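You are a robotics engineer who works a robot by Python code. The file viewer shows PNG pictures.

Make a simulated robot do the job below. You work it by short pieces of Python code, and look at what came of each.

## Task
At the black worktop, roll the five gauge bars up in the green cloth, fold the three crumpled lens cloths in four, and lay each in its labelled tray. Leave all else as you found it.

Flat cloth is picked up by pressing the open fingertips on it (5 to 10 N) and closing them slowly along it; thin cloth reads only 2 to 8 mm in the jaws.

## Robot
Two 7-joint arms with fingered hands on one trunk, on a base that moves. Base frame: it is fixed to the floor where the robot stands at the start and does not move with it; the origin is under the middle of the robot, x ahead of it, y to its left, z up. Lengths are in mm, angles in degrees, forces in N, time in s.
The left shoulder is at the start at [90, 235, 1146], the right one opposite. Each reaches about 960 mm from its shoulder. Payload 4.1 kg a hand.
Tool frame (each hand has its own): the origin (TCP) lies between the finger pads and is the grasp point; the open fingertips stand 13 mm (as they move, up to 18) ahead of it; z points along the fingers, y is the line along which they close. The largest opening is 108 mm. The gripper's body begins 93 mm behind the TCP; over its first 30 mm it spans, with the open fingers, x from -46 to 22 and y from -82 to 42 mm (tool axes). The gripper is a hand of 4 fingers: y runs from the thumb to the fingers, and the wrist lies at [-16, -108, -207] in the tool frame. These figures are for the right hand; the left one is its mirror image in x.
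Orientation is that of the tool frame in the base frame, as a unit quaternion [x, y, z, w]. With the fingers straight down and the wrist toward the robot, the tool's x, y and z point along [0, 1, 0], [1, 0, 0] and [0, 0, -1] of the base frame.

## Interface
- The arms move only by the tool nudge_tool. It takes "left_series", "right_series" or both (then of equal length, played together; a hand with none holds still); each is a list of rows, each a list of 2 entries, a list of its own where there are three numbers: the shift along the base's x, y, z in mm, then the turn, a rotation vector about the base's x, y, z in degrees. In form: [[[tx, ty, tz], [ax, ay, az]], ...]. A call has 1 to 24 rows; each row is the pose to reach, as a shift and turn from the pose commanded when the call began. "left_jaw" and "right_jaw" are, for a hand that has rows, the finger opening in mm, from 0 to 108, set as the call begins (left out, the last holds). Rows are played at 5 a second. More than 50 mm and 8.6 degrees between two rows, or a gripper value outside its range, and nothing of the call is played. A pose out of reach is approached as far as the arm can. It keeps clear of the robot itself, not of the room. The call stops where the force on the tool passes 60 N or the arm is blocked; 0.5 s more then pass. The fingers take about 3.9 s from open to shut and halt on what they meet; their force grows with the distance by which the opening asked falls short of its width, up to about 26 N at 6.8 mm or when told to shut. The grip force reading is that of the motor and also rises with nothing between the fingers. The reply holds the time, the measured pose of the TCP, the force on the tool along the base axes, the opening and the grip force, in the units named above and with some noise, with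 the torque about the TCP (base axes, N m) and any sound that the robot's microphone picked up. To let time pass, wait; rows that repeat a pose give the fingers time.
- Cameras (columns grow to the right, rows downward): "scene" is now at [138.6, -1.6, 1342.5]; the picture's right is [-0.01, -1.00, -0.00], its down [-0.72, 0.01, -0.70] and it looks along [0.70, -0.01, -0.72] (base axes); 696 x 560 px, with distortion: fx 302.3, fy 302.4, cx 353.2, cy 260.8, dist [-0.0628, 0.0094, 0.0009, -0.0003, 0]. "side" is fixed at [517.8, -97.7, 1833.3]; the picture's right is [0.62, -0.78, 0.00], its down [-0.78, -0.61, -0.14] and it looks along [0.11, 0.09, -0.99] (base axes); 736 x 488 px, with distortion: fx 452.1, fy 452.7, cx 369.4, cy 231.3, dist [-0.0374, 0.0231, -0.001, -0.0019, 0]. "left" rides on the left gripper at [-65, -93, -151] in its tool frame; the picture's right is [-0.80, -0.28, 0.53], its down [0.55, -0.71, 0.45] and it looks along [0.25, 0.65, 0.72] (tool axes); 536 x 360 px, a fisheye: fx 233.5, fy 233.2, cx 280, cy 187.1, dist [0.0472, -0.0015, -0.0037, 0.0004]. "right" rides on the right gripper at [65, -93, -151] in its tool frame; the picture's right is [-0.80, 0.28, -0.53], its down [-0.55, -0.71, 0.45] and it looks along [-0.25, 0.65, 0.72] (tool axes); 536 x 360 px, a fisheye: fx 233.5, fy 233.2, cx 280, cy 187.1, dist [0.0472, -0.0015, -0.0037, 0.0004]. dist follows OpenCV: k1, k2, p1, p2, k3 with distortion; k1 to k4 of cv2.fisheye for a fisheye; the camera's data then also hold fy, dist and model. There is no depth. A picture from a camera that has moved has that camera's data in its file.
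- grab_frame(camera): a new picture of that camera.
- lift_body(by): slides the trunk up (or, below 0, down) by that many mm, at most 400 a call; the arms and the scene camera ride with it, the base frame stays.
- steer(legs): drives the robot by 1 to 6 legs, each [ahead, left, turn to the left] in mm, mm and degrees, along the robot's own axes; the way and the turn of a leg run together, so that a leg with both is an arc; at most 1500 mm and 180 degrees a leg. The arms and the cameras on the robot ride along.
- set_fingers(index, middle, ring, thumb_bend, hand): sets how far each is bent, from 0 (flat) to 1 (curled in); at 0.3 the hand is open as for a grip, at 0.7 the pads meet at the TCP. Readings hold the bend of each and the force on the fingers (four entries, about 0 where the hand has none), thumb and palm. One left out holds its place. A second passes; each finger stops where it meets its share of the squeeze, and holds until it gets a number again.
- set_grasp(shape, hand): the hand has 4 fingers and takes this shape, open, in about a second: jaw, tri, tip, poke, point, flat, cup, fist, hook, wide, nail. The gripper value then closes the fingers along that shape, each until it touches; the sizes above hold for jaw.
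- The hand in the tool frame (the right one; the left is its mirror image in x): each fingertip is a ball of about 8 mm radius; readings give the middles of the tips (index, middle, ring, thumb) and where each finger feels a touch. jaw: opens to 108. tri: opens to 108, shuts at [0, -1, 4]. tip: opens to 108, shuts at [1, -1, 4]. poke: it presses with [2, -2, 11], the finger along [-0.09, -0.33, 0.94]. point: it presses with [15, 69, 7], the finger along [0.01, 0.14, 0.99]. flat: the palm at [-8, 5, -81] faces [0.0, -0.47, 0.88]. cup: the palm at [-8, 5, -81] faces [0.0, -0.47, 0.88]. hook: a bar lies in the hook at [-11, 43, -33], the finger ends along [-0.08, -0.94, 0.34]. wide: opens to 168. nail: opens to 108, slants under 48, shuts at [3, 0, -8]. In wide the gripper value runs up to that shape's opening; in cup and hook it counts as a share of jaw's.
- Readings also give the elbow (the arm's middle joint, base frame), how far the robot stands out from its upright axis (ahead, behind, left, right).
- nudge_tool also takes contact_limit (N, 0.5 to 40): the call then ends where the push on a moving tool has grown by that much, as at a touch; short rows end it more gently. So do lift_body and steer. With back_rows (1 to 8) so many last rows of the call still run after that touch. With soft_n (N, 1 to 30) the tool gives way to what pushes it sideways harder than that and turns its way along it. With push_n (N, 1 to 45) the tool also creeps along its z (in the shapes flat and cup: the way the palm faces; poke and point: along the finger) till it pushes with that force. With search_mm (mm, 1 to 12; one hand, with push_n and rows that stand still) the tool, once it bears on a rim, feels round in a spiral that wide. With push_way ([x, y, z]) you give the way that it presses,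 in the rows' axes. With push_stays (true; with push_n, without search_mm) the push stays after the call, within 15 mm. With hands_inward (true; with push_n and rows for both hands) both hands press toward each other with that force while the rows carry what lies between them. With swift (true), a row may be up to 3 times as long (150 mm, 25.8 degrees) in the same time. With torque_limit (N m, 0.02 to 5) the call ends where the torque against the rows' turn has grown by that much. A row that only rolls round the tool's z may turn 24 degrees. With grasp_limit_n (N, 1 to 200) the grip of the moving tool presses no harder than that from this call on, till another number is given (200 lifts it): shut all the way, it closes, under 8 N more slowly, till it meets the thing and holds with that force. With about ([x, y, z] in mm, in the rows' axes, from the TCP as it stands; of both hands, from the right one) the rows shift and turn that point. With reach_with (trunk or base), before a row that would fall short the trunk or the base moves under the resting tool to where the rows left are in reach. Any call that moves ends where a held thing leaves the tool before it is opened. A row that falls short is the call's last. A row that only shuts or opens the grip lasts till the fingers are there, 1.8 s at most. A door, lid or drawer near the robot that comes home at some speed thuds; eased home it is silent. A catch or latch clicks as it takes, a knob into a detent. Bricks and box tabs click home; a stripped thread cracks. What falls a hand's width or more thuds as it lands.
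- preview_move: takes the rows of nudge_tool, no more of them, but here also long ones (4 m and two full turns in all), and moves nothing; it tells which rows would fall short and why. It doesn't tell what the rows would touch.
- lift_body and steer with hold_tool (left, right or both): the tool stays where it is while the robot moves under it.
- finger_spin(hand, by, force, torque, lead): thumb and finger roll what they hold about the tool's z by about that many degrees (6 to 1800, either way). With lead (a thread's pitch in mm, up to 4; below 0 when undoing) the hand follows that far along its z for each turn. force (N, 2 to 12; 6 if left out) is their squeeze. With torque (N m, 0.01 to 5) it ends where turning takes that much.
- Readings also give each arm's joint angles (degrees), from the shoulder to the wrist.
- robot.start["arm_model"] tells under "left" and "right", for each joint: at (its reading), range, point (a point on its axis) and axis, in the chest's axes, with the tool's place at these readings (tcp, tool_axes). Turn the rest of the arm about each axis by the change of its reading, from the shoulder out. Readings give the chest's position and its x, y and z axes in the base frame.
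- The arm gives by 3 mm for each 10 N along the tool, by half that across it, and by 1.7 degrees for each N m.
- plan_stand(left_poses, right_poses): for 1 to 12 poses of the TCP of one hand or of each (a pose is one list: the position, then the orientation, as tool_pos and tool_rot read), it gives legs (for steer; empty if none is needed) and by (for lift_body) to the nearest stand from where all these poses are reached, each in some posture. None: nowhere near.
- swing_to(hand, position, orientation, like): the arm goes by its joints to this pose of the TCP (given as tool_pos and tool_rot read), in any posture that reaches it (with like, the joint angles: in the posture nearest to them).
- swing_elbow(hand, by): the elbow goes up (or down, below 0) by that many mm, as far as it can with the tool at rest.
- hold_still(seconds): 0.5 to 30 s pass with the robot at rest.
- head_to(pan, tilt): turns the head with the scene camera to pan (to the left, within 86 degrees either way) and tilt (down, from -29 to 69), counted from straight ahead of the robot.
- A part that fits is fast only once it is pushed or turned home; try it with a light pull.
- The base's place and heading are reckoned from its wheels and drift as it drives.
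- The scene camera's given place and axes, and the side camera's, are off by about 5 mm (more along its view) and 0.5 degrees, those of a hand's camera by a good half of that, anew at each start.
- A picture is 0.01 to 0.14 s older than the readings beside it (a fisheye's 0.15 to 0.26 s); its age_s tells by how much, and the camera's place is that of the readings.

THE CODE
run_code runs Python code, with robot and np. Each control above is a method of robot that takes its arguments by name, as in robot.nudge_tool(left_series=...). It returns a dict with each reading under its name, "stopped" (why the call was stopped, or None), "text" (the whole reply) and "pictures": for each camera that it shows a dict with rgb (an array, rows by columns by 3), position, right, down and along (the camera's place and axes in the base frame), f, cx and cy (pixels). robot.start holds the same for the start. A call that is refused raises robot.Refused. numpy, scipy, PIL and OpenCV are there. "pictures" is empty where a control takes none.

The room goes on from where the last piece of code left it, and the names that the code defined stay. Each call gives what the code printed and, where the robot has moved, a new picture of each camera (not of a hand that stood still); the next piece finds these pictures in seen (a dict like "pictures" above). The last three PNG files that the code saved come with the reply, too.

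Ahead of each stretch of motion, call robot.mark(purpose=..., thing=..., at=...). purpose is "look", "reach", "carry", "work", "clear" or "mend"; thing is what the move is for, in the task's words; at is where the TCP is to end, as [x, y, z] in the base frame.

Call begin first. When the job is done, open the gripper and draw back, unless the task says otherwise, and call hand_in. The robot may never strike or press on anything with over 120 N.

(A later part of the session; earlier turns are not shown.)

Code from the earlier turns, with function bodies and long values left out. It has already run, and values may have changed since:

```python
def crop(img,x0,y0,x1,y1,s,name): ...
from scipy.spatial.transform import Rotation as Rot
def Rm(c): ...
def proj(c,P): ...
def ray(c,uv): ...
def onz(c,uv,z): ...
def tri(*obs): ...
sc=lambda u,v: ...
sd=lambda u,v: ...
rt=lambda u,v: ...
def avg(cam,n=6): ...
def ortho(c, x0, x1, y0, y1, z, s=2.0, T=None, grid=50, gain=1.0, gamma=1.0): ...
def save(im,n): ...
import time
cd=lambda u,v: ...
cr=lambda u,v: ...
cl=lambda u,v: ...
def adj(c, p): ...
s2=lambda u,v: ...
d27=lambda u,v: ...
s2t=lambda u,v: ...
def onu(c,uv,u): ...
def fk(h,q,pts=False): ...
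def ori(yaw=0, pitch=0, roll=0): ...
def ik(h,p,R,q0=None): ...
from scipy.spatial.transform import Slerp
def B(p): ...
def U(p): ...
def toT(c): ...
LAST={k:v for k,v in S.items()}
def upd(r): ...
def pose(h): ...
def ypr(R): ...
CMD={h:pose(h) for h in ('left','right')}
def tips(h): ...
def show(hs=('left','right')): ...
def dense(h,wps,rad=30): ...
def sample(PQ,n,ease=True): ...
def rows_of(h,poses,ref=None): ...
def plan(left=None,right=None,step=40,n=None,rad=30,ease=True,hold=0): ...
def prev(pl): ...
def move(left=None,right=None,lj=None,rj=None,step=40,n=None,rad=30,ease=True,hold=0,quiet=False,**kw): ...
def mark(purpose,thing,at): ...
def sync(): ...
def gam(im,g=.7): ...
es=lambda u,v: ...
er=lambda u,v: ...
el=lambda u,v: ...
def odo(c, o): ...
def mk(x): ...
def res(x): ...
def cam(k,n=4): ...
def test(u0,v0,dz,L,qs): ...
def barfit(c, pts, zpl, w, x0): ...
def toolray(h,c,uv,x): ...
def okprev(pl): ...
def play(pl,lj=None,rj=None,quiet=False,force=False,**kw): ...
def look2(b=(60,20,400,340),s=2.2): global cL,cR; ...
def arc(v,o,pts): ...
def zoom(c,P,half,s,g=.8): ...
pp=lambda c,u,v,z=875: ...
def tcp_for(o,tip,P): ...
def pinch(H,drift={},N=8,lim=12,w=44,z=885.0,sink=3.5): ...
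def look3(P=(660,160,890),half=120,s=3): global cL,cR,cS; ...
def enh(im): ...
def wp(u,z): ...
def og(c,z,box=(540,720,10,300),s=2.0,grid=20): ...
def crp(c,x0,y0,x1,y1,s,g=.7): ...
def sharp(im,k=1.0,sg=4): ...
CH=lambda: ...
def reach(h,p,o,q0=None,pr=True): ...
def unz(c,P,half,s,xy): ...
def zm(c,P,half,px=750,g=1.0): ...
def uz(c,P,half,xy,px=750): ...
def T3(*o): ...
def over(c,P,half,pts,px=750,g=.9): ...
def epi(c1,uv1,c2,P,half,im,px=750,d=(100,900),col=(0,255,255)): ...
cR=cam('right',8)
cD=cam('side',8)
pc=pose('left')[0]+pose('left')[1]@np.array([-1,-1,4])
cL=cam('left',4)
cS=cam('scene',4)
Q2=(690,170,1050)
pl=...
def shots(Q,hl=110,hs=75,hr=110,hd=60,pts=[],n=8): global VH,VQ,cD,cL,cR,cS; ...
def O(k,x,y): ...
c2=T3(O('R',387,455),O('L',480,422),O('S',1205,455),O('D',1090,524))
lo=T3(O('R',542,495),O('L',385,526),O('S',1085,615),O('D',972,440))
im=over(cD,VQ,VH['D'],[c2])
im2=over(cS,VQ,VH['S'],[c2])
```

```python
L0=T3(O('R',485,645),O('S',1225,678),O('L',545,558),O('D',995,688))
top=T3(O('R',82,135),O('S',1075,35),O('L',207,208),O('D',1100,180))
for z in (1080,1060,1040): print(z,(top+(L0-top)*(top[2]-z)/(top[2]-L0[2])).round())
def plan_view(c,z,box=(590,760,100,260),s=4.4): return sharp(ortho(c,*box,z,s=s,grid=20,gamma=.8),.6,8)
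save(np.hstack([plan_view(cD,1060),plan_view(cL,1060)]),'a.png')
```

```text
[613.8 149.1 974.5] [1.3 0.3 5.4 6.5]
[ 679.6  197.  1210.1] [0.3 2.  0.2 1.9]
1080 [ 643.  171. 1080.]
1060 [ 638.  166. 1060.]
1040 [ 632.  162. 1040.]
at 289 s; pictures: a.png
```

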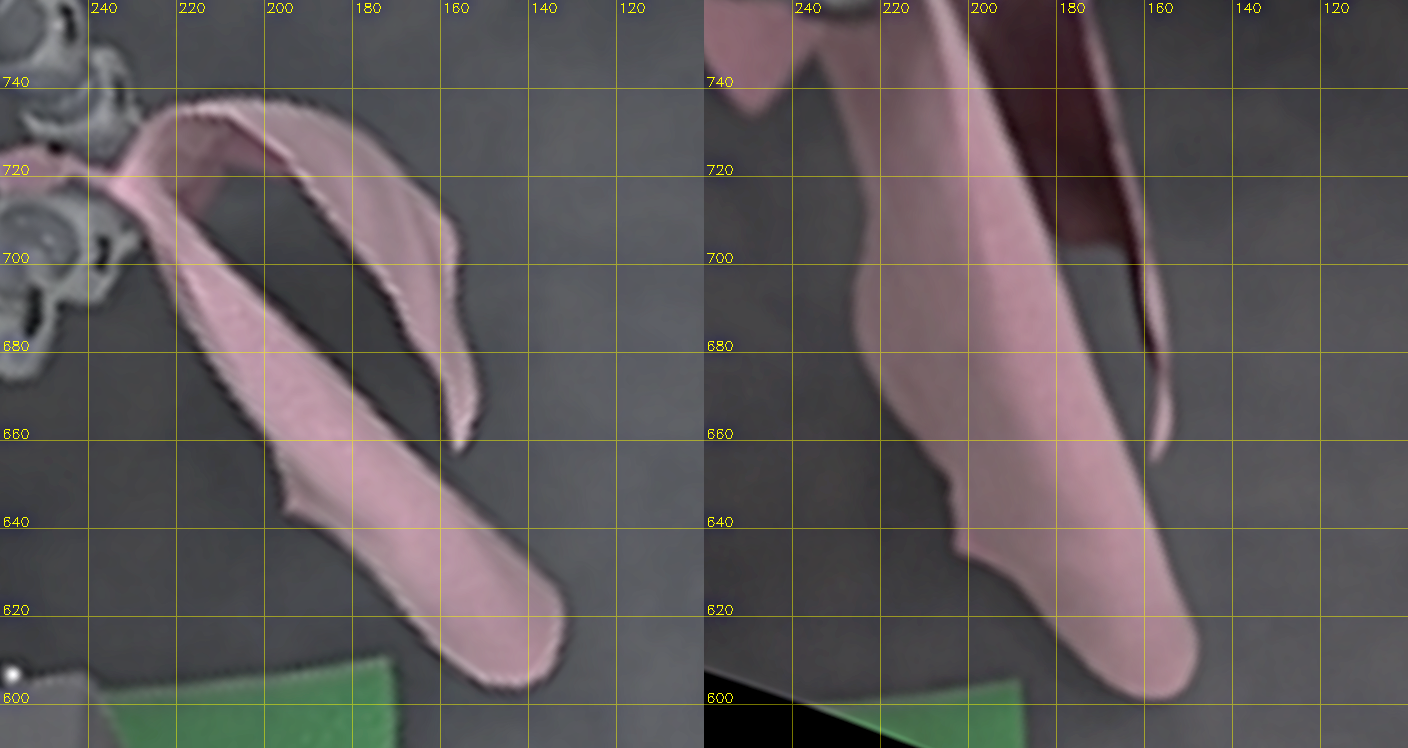

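```python
for o in [(-45,0,85),(-55,0,85),(-45,0,70),(-30,0,85)]:
    reach('right',(672,156,1062),o)
oR=(-48,0,80); R=ori(*oR); print(R.round(2))
d=R[:,2]; nn=R[:,1]
tgt=np.array([672,156,1062.])
thumb_in=np.array([671,174,1088.])
w=30; off=R@np.array([0,-(w/2+8),3.5])
p1=thumb_in-off; p0=p1-45*d
print(p0,p1)
pl=plan(right=[((660,70,1070),(-25,0,75)),(p0,oR)],n=9,rad=25)
print(okprev(pl))
```

```text
r (672, 156, 1062) (-45, 0, 85) err  20 [ -12  -20   -7  130 -161   36 -129] elb [162  63 879] wr [ 454   64 1046]
r (672, 156, 1062) (-55, 0, 85) err  44 [ -16  -20  -10  127 -161   24 -131] elb [141  65 883] wr [ 446   78 1022]
r (672, 156, 1062) (-45, 0, 70) err   0 [ 105   30 -110  136 -161  103   32] elb [ 591  -90 1365] wr [ 454   91 1118]
r (672, 156, 1062) (-30, 0, 85) err   0 [   0    1   -9  131 -161   47 -106] elb [235 -77 854] wr [ 474   30 1064]
[[ 0.1  0.7  0.7]
 [ 0.1 -0.7  0.7]
 [ 1.   0.  -0.2]]
[ 650.9  124.9 1096.4] [ 683.8  154.6 1088.6]
True
at 289 s; pictures: scene, side
```

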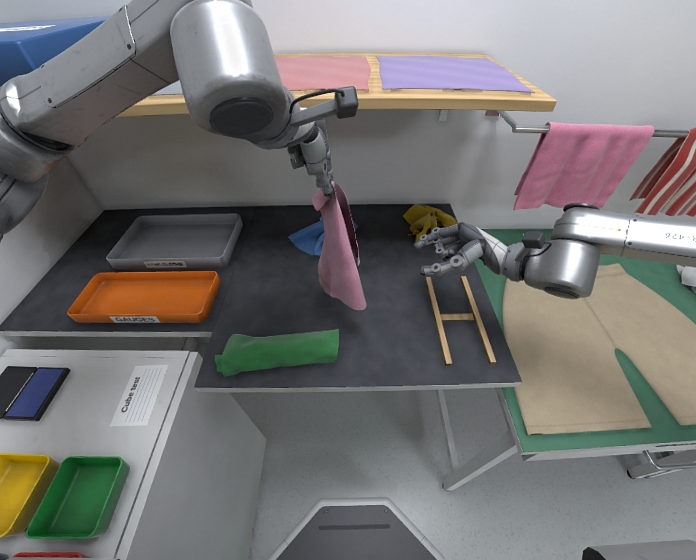

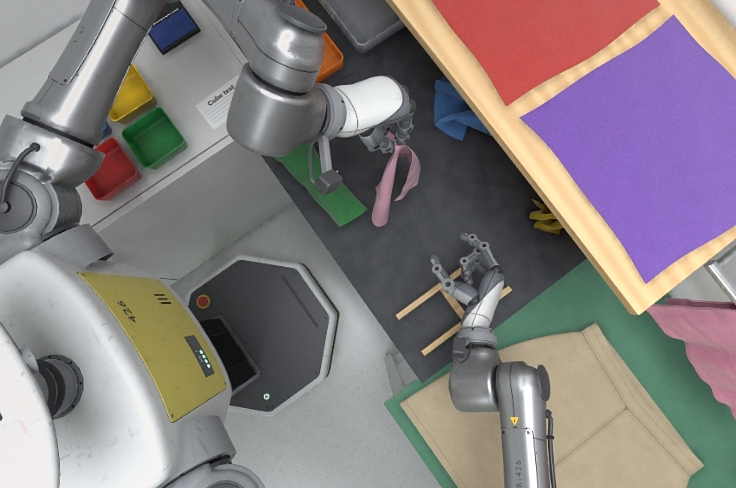

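```python
mark('reach','pink lens cloth',(700,158,1062))
Rl=Rot.from_euler('z',45,degrees=True).as_matrix()@CMD['left'][1]
pl=plan(left=[((685,205,1200),Rl)],right=[((695,85,1085),(-8,0,80))],n=10,rad=0,hold=1)
r=play(pl,rj=32)
time.sleep(3)
shots((695,165,1070),hl=80,hs=45,hr=110,hd=40)
```

```text
left joints allow a turn about the tool's z of: [100.0, -250.0]|right joints allow a turn about the tool's z of: [360.0, -150.0]
left p [ 685.1  205.1 1199.9] ypr [ 44.9  -8.  -12.1] F [-1.9  1.4 -0.8] w 0.0 g 12.0 ff [0.0, 0.0, 0.0, 0.0, 0.1, 0.1] q [ 112   41  -78  107 -105  108  -49] elb [ 553.  481. 1436.]
right p [ 695.    85.  1084.1] ypr [-8.   0.1 80.2] F [-0.   0.5 -2.7] w 32.8 g 0.1 ff [0.0, 0.0, 0.1, 0.0, 0.0, 0.0] q [  33   65  -38  123 -145   18  -59] elb [ 384. -391. 1116.]
at 293 s; pictures: scene, right, left, side, a.png, b.png
```

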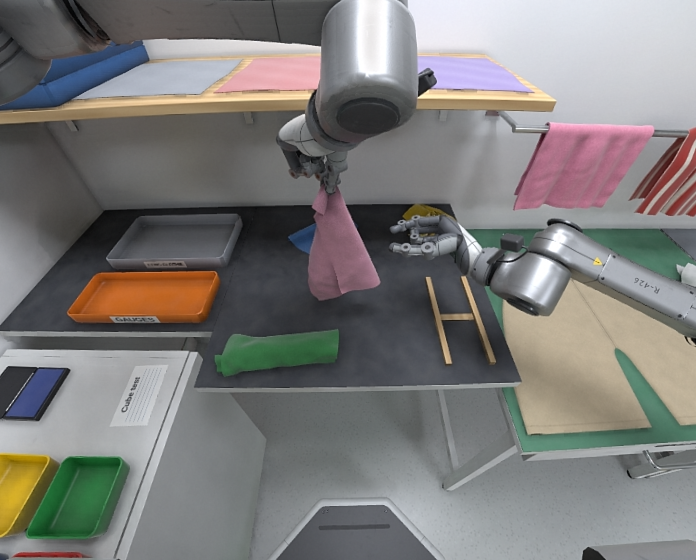

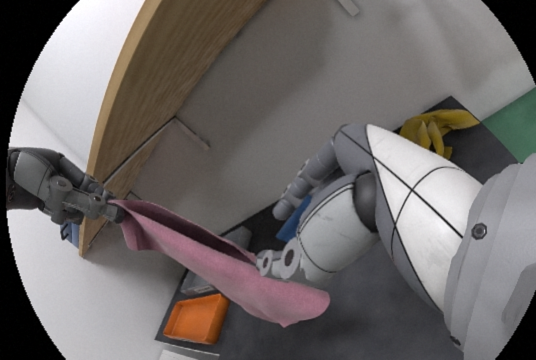

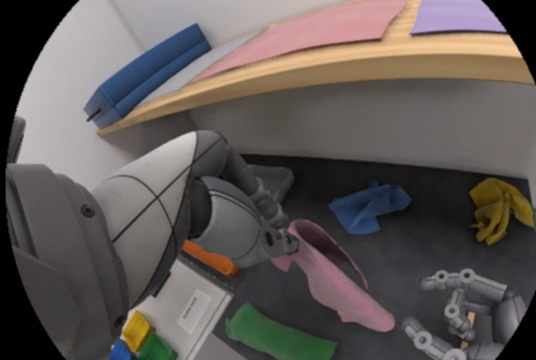

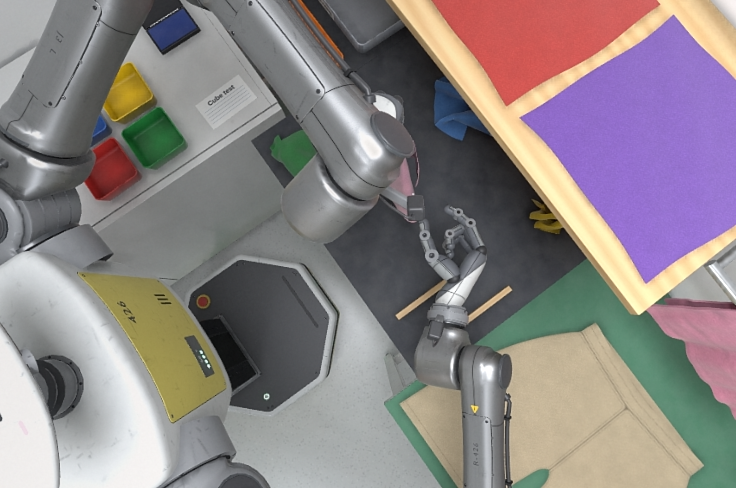

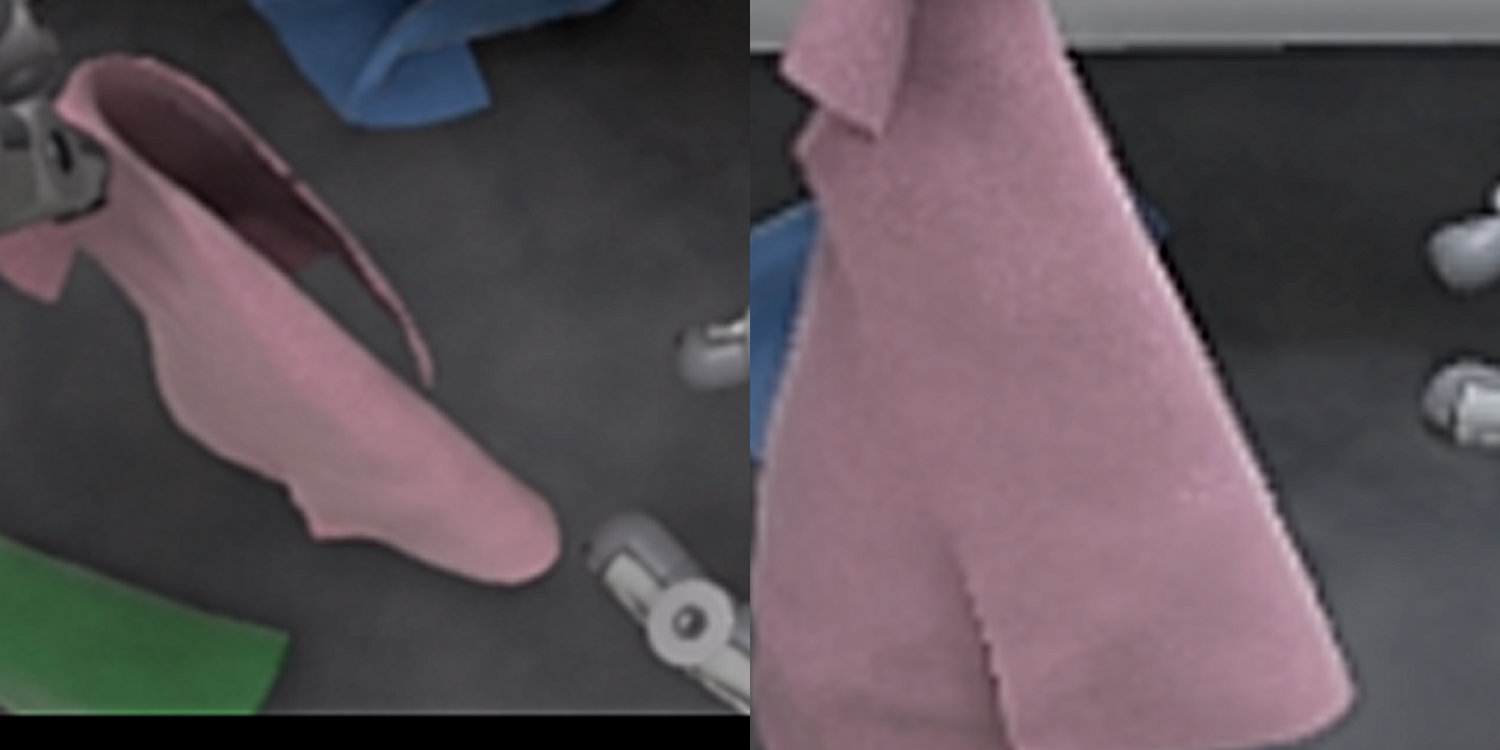

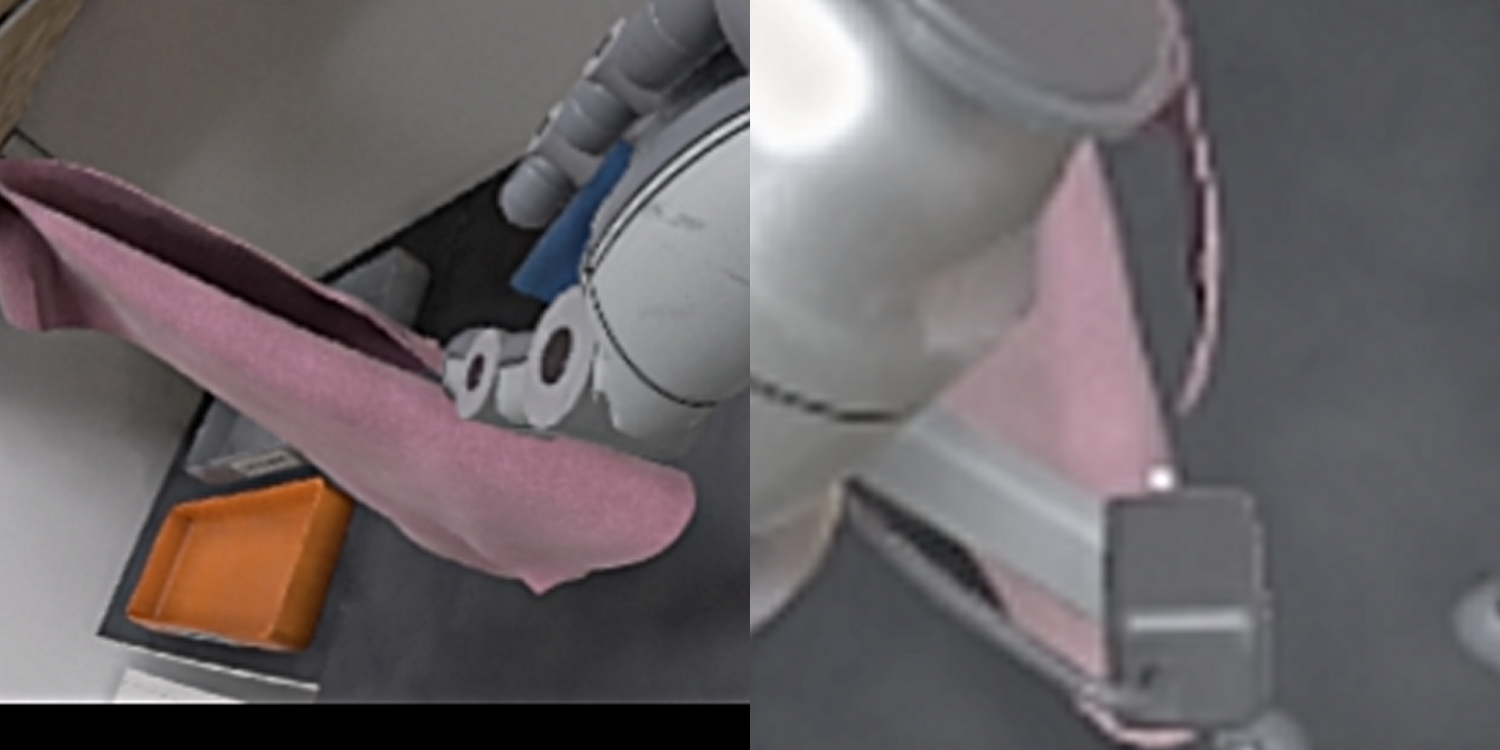

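```python
c2=T3(O('L',430,387),O('D',1182,410))
dd=c2-np.array([698.8,153.1,1049.5]); print(dd)
assert np.linalg.norm(dd)<8
oR=(-8,0,80)
r=move(right=[(np.array([718,125,1088])+dd,oR),(np.array([721,168,1086])+dd,oR),(np.array([721,161,1058])+dd,oR)],n=11,rad=12)
time.sleep(1.5)
pc=pose('right')[0]+pose('right')[1]@np.array([1,-1,4])
shots((705,165,1060),hl=50,hs=35,hr=80,hd=30,pts=[pc])
```

```text
[717.3 164.8 990.8] [0.7 0.7]
[ 18.5  11.7 -58.7]
Traceback (most recent call last):
  File "code116", line 3, in <module>
    assert np.linalg.norm(dd)<8
           ^^^^^^^^^^^^^^^^^^^^
AssertionError
at 293 s; pictures: none, as the robot has not moved
```

```python
pred=np.array([698.8,153.1,1049.5])
print(onz(*O('L',430,387),1049.5),onz(*O('D',1182,410),1049.5))
save(np.hstack([over(cL,VQ,80,[pred]),over(cR,VQ,110,[pred])]),'a.png')
```

```text
[ 701.5  154.2 1049.5] [ 704.4  156.4 1049.5]
at 293 s; pictures: a.png
```

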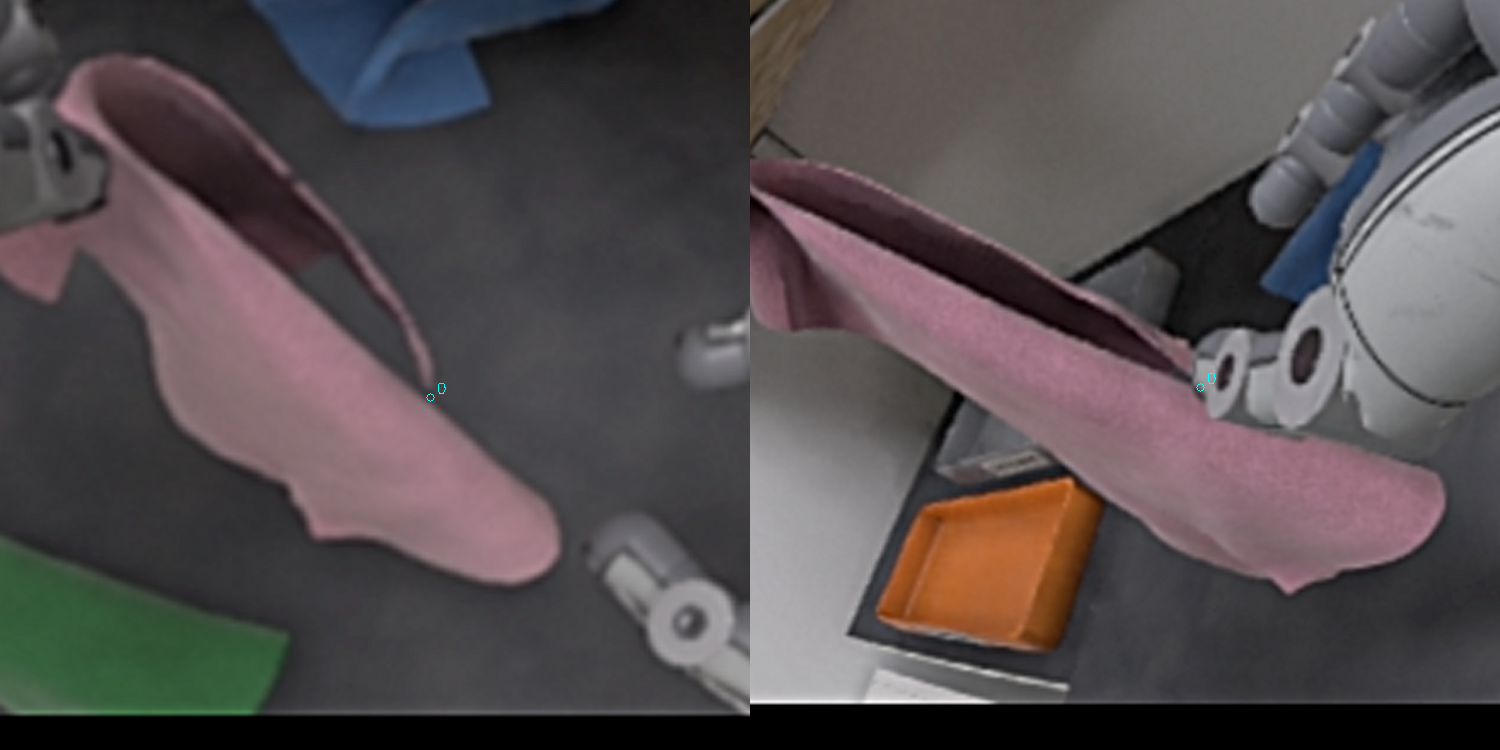

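```python
dd=np.array([3,1.5,0])
oR=(-8,0,80)
r=move(right=[(np.array([718,125,1088])+dd,oR),(np.array([721,168,1086])+dd,oR),(np.array([721,161,1058])+dd,oR)],n=11,rad=12)
time.sleep(1.5)
pc=pose('right')[0]+pose('right')[1]@np.array([1,-1,4])
shots((705,165,1060),hl=50,hs=35,hr=80,hd=30,pts=[pc])
```

```text
right joints allow a turn about the tool's z of: [360.0, -150.0]
right p [ 723.8  162.2 1057.4] ypr [-8.   0.1 80.2] F [1.4 1.6 0.1] w 32.8 g 0.1 ff [0.0, 0.1, 0.0, 0.0, 0.0, 0.1] q [  34   47  -36  116 -146   26  -70] elb [ 424. -317. 1035.]
at 297 s; pictures: scene, right, side, a.png, b.png
```

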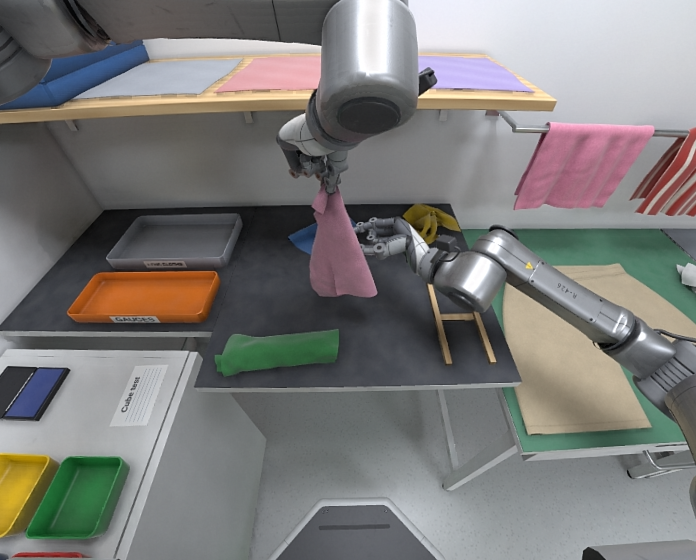

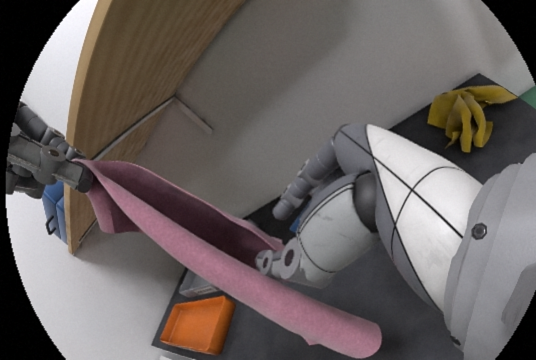

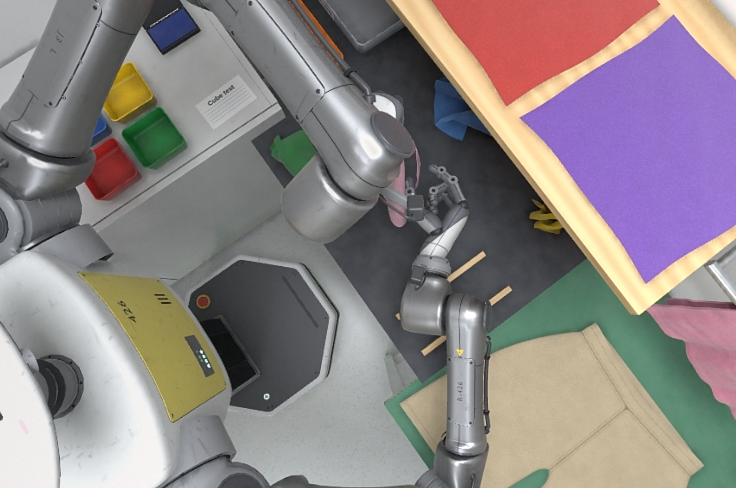

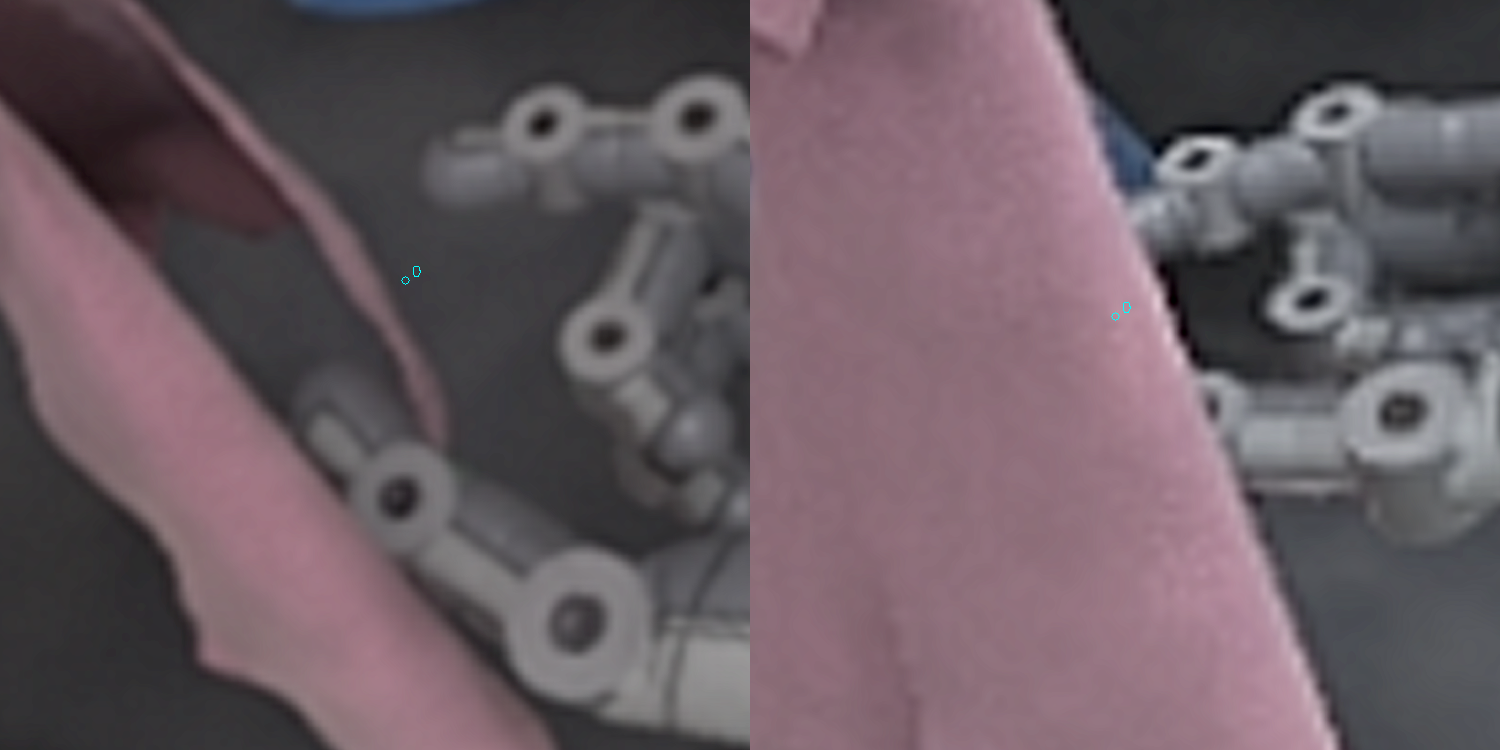

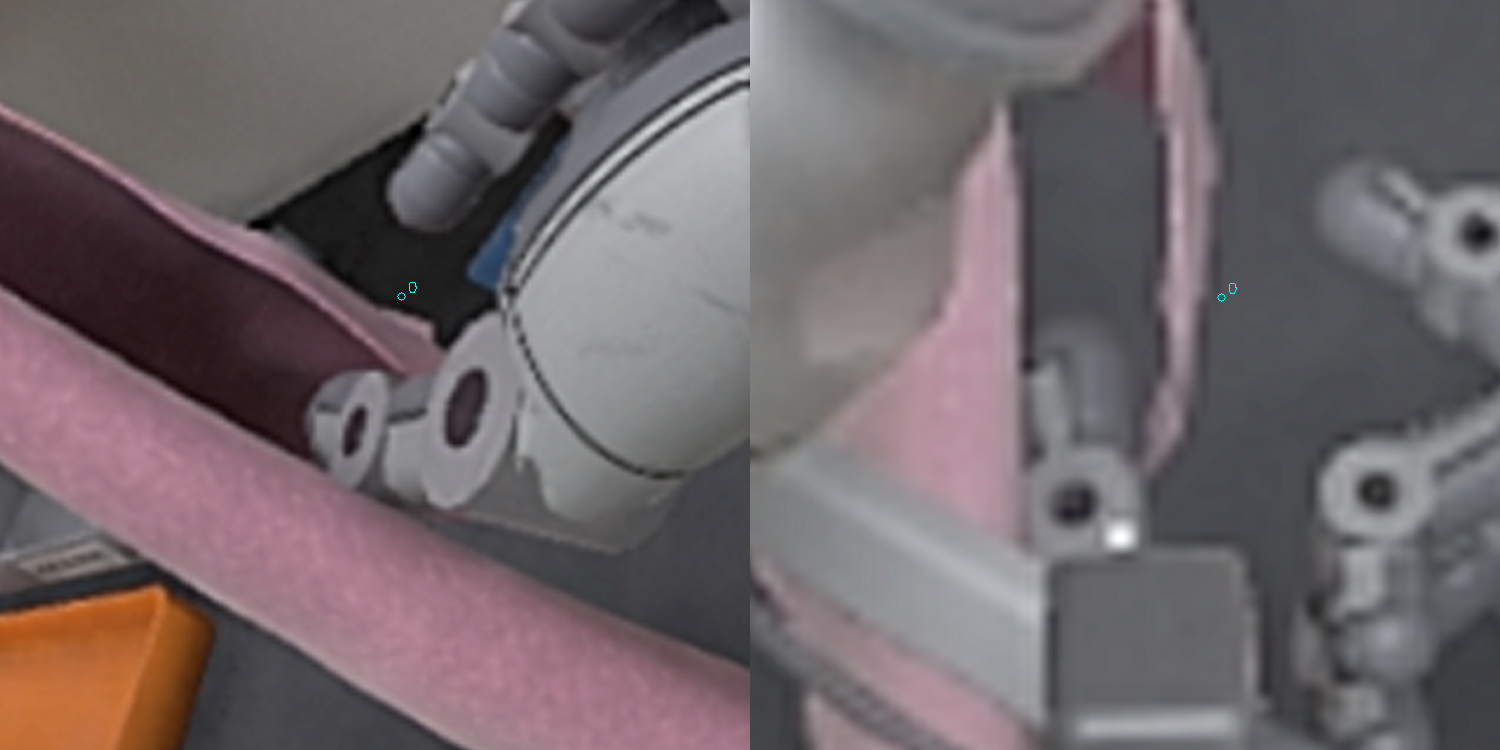

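```python
mark('work','pink lens cloth',(720,160,1057))
p,R=CMD['right']
r=play({'right':[(p+np.array([-4,-2,0])*min(1,(i+1)/4),R) for i in range(7)]},rj=0,grasp_limit_n=12)
print(np.array(LAST['right_fingertips'])[[0,3]])
shots((705,165,1060),hl=50,hs=35,hr=80,hd=30)
```

```text
right joints allow a turn about the tool's z of: [360.0, -150.0]
right p [ 719.8  160.4 1057.9] ypr [-8.   0.1 80.2] F [ 1.3  1.4 -0.9] w 0.0 g 4.0 ff [0.0, 0.1, 0.1, 0.0, 0.0, 0.0] q [  33   48  -36  117 -146   26  -70] elb [ 420. -319. 1034.]
[[ 1.9  5.4  4.7]
 [ 1.4 -9.8  4.3]]
at 299 s; pictures: scene, right, side, a.png, b.png
```

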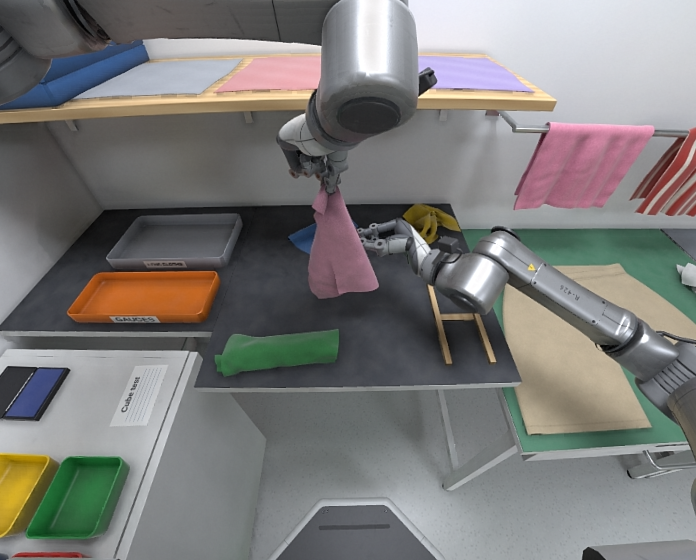

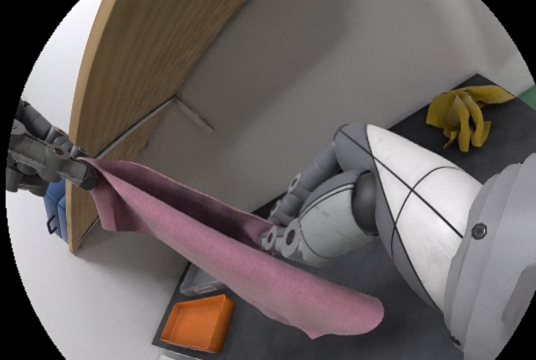

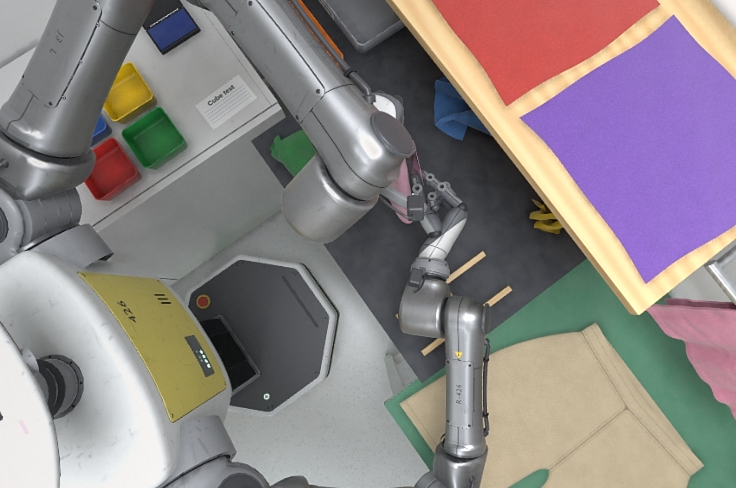

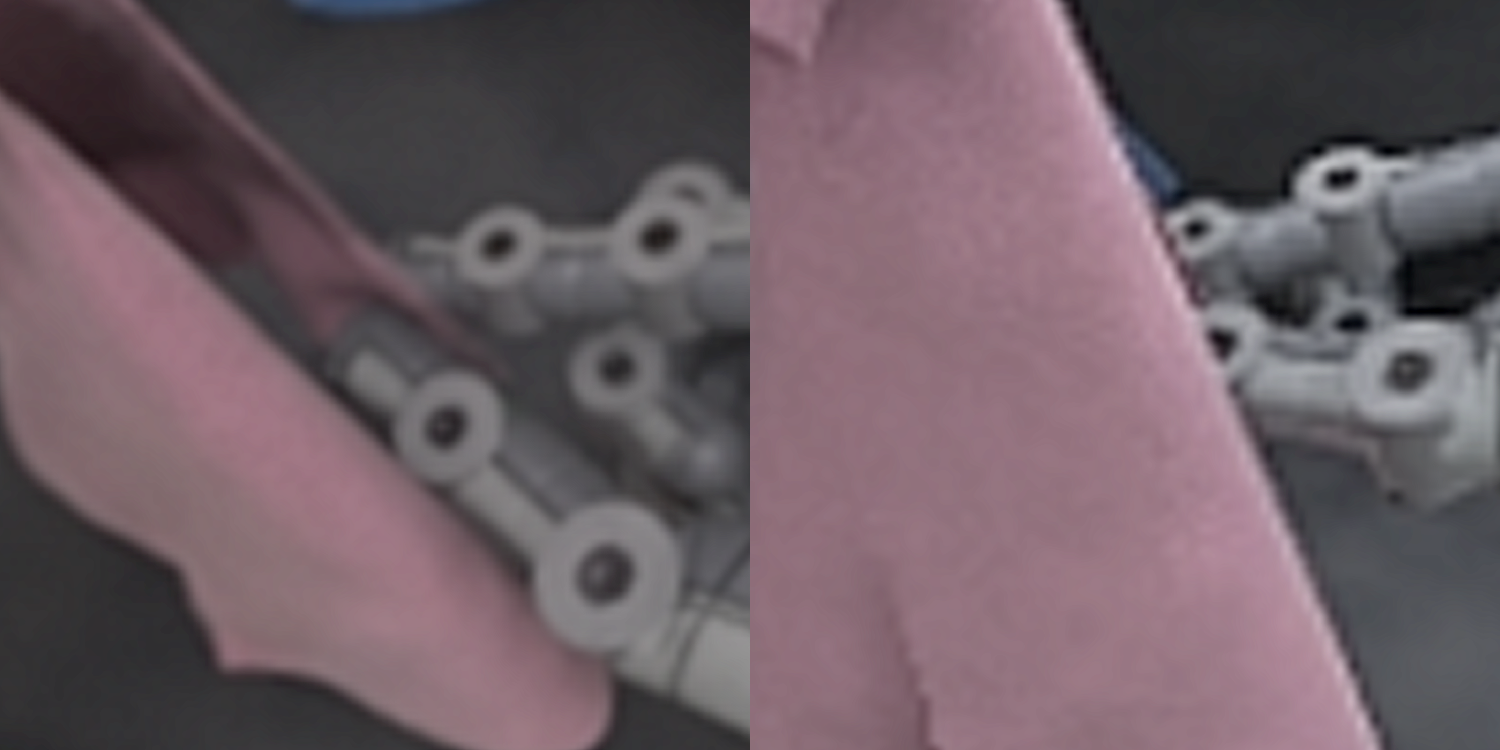

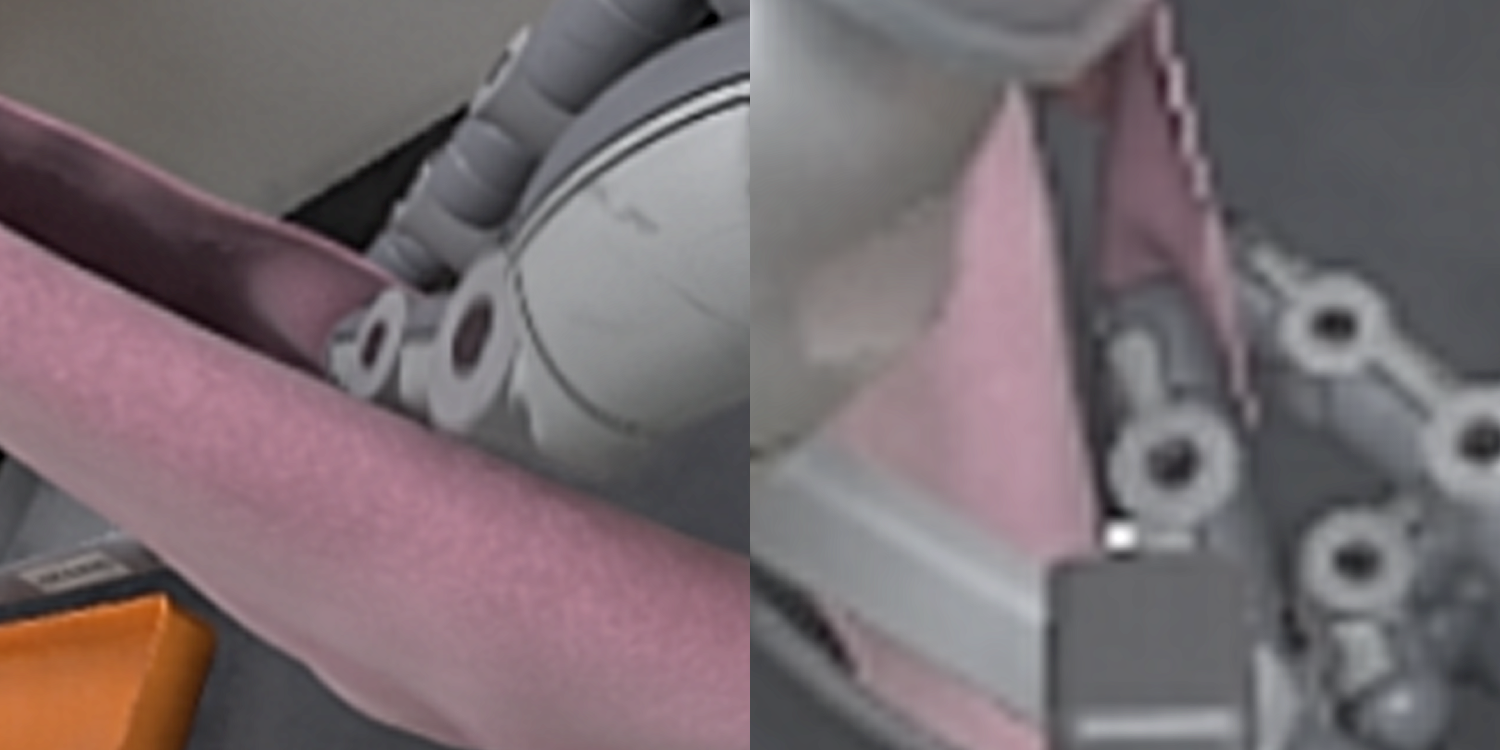

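```python
PC=np.array([0,-1.,4])
def pinchpt(h): p,R=CMD[h]; return p+R@PC
def level(mid,sep,oL,oR,n=12,hold=0,pre=1):
    a,b=pinchpt('left'),pinchpt('right'); m0=(a+b)/2; d0=a-b; L0=np.linalg.norm(d0); d0=d0/L0; d1=np.array([0,1.,0])
    ax=np.cross(d0,d1); ang=np.arcsin(min(1,np.linalg.norm(ax))) if d0@d1>0 else np.pi-np.arcsin(min(1,np.linalg.norm(ax))); ax/=max(1e-9,np.linalg.norm(ax))
    SL=Slerp([0,1],Rot.from_matrix([CMD['left'][1],ori(*oL)])); SR=Slerp([0,1],Rot.from_matrix([CMD['right'][1],ori(*oR)]))
    t=np.arange(1,n+1)/n; t=t*t*(3-2*t)*.6+.4*t
    pl={'left':[CMD['left']]*pre,'right':[CMD['right']]*pre}
    for s in t:
        m=m0+(np.array(mid)-m0)*s; d=Rot.from_rotvec(ax*ang*s).apply(d0)*(L0+(sep-L0)*s)/2
        Rl=SL(s).as_matrix(); Rr=SR(s).as_matrix()
        pl['left'].append((m+d-Rl@PC,Rl)); pl['right'].append((m-d-Rr@PC,Rr))
    for h in pl: pl[h]+= [pl[h][-1]]*hold
    print('start sep',round(L0,1))
    return pl
pl=level((690,150,1120),147,(0,-8,-18),(0,-8,20),n=14)
mark('work','pink lens cloth',(690,225,1124))
r=play(pl)
print(np.array(LAST['left_fingertips'])[[0,3]],np.array(LAST['right_fingertips'])[[0,3]])
time.sleep(3)
shots((690,160,1030),hl=130,hs=80,hr=130,hd=85)
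```

```text
start sep 148.2
left joints allow a turn about the tool's z of: [40.0, -300.0]|right joints allow a turn about the tool's z of: [300.0, -40.0]
left p [ 690.3  225.2 1123.8] ypr [  0.   -8.  -18.1] F [-1.   3.1  0.7] w 0.0 g 11.8 ff [0.0, 0.1, 0.0, 0.1, 0.0, 0.0] q [  97   62  -78  123 -120   64  -82] elb [ 509.  627. 1373.]
right p [ 690.3   75.3 1123.5] ypr [-0.1 -8.1 20.3] F [ 0.9  0.6 -1.2] w 0.0 g 12.2 ff [0.0, 0.1, 0.0, 0.0, 0.0, 0.0] q [  73   65  -51  125 -121   73  -95] elb [ 493. -338. 1270.]
[[-3.4  5.1  5. ]
 [-0.7 -8.   4.6]] [[ 3.5  3.8  4.5]
 [ 1.2 -8.8  3.7]]
at 304 s; pictures: scene, right, left, side, a.png, b.png
```

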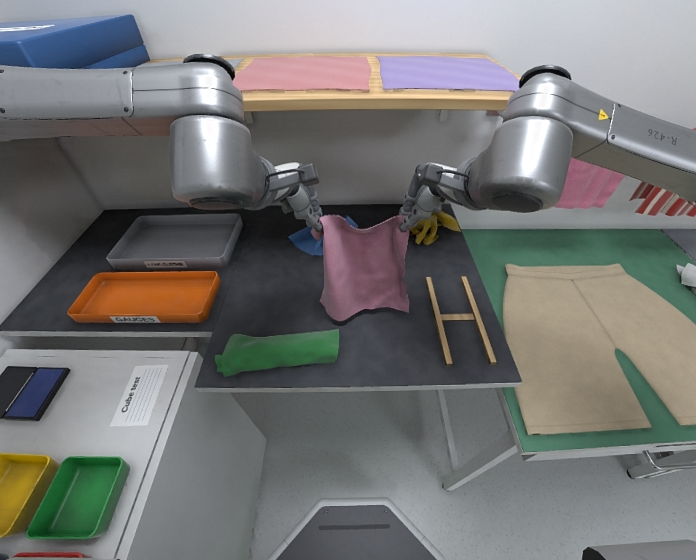

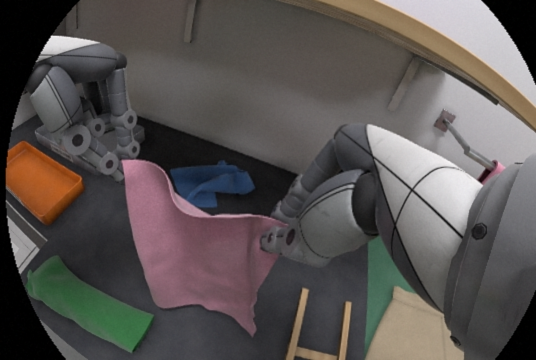

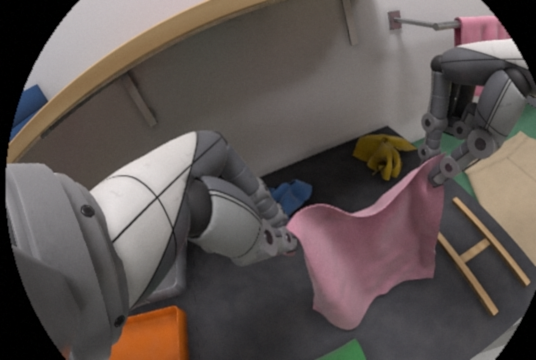

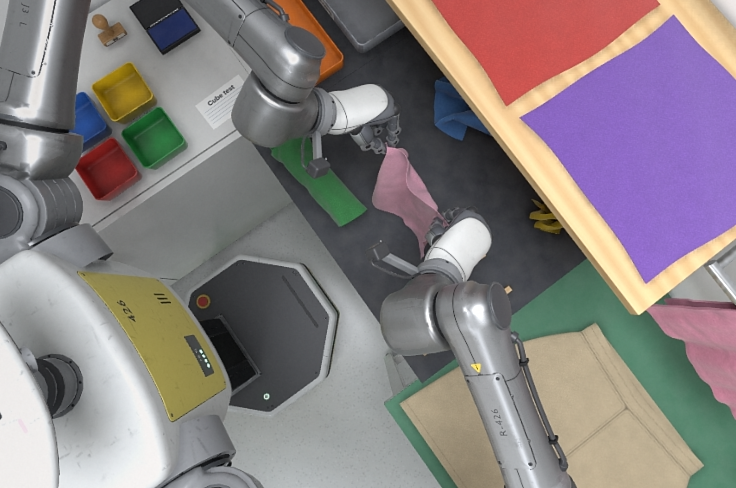

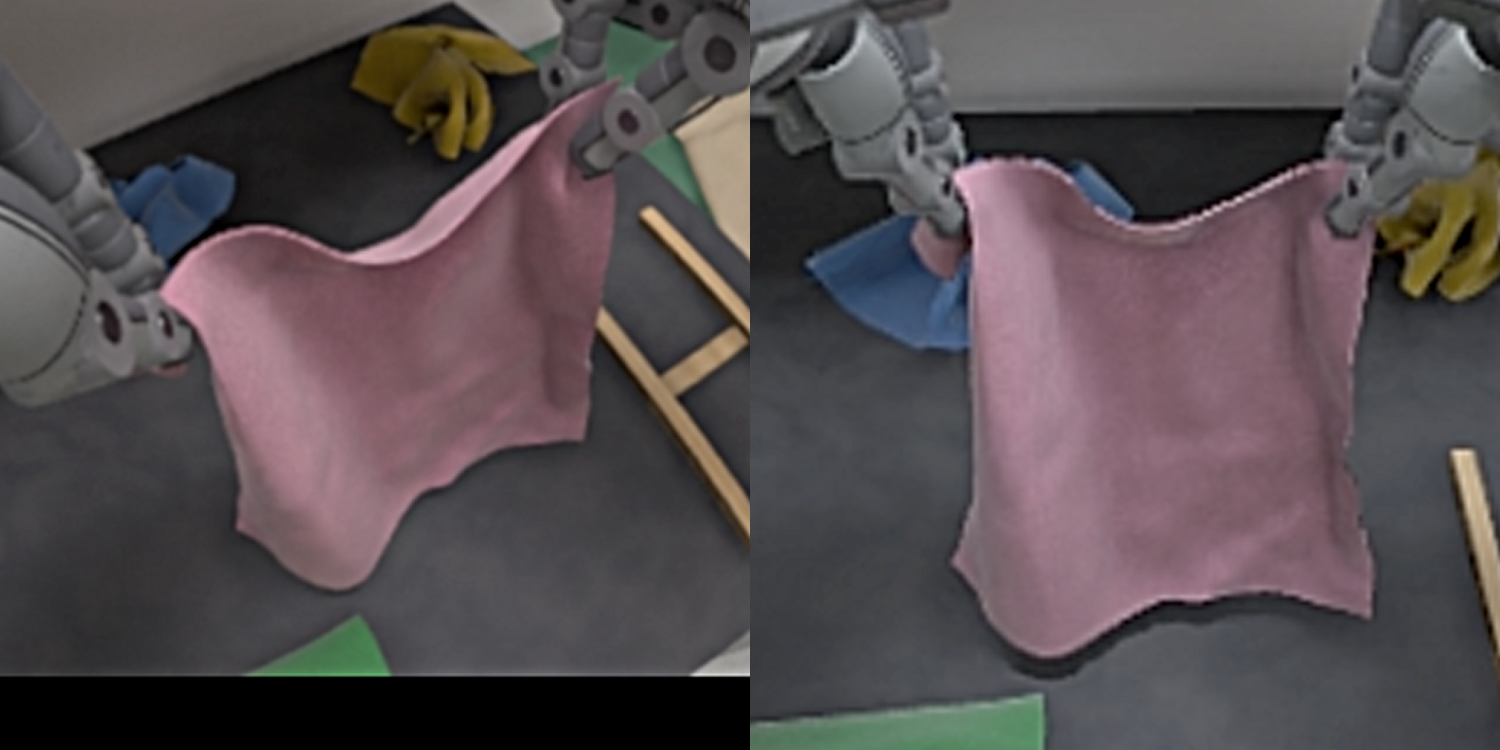

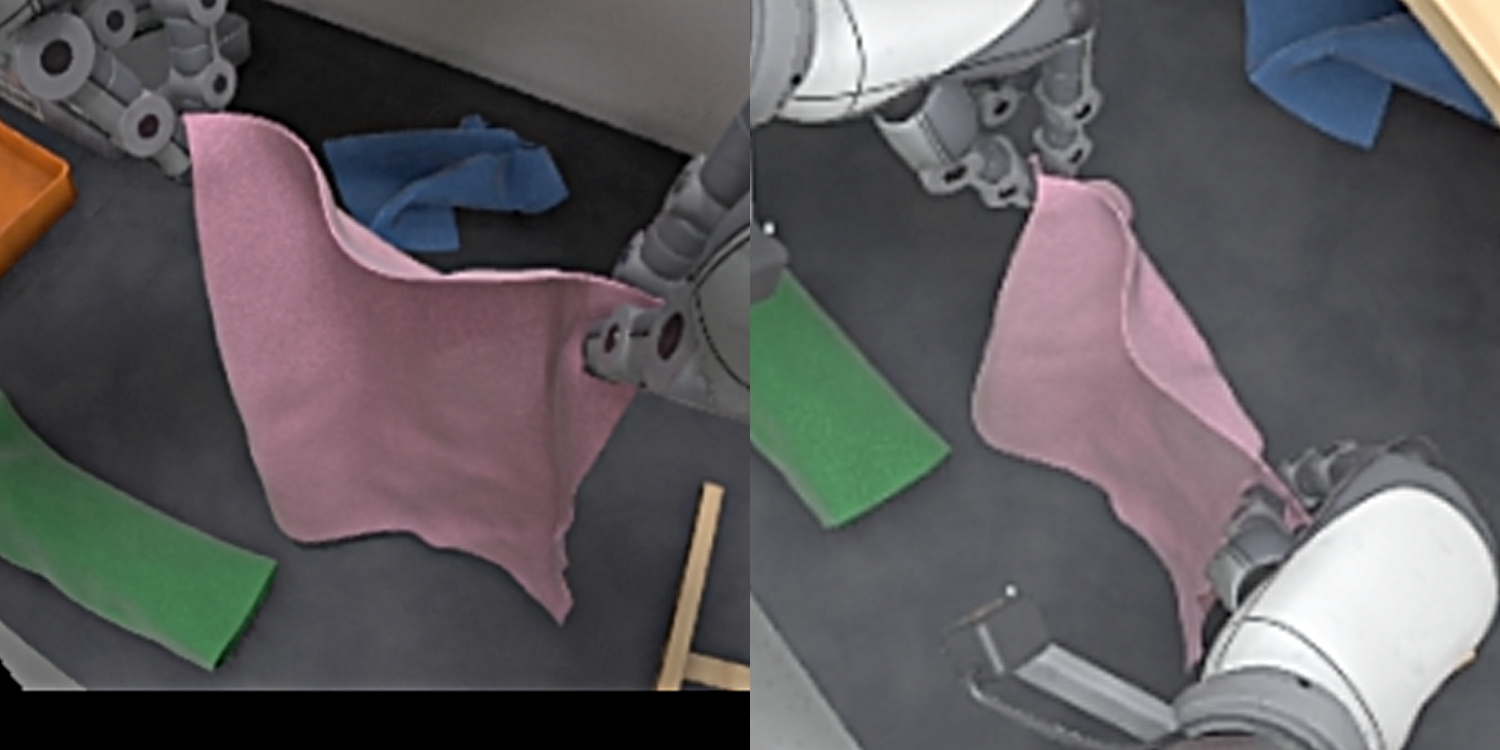

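```python
bl=T3(O('S',955,560),O('L',238,527))
br=T3(O('S',1368,615),O('L',583,440),O('R',562,623),O('D',1188,668))
tr=T3(O('L',617,82),O('D',1305,525))
lobe=T3(O('S',1045,657),O('L',345,590),O('R',295,540),O('D',980,440))
sag=T3(O('S',1160,228),O('L',375,265),O('R',385,275),O('D',1135,365))
tl=T3(O('S',955,175),O('L',163,292),O('R',183,115),O('D',1040,178))
print(pinchpt('left'),pinchpt('right'))
```

```text
[699.4 242.2 894.7] [0.2 0.2]
[656.1  47.9 904.1] [0.9 1.4 1.  1.1]
[ 688.5   64.7 1135. ] [0.4 0.4]
[643.8 197.  889.7] [2.4 3.7 2.  2.7]
[ 683.6  151.6 1108.8] [5.3 8.1 2.1 4.8]
[ 684.4  221.1 1138.7] [0.7 0.7 1.2 1.2]
[ 690.   223.5 1120. ] [ 690.    76.5 1120. ]
at 304 s; pictures: none, as the robot has not moved
```

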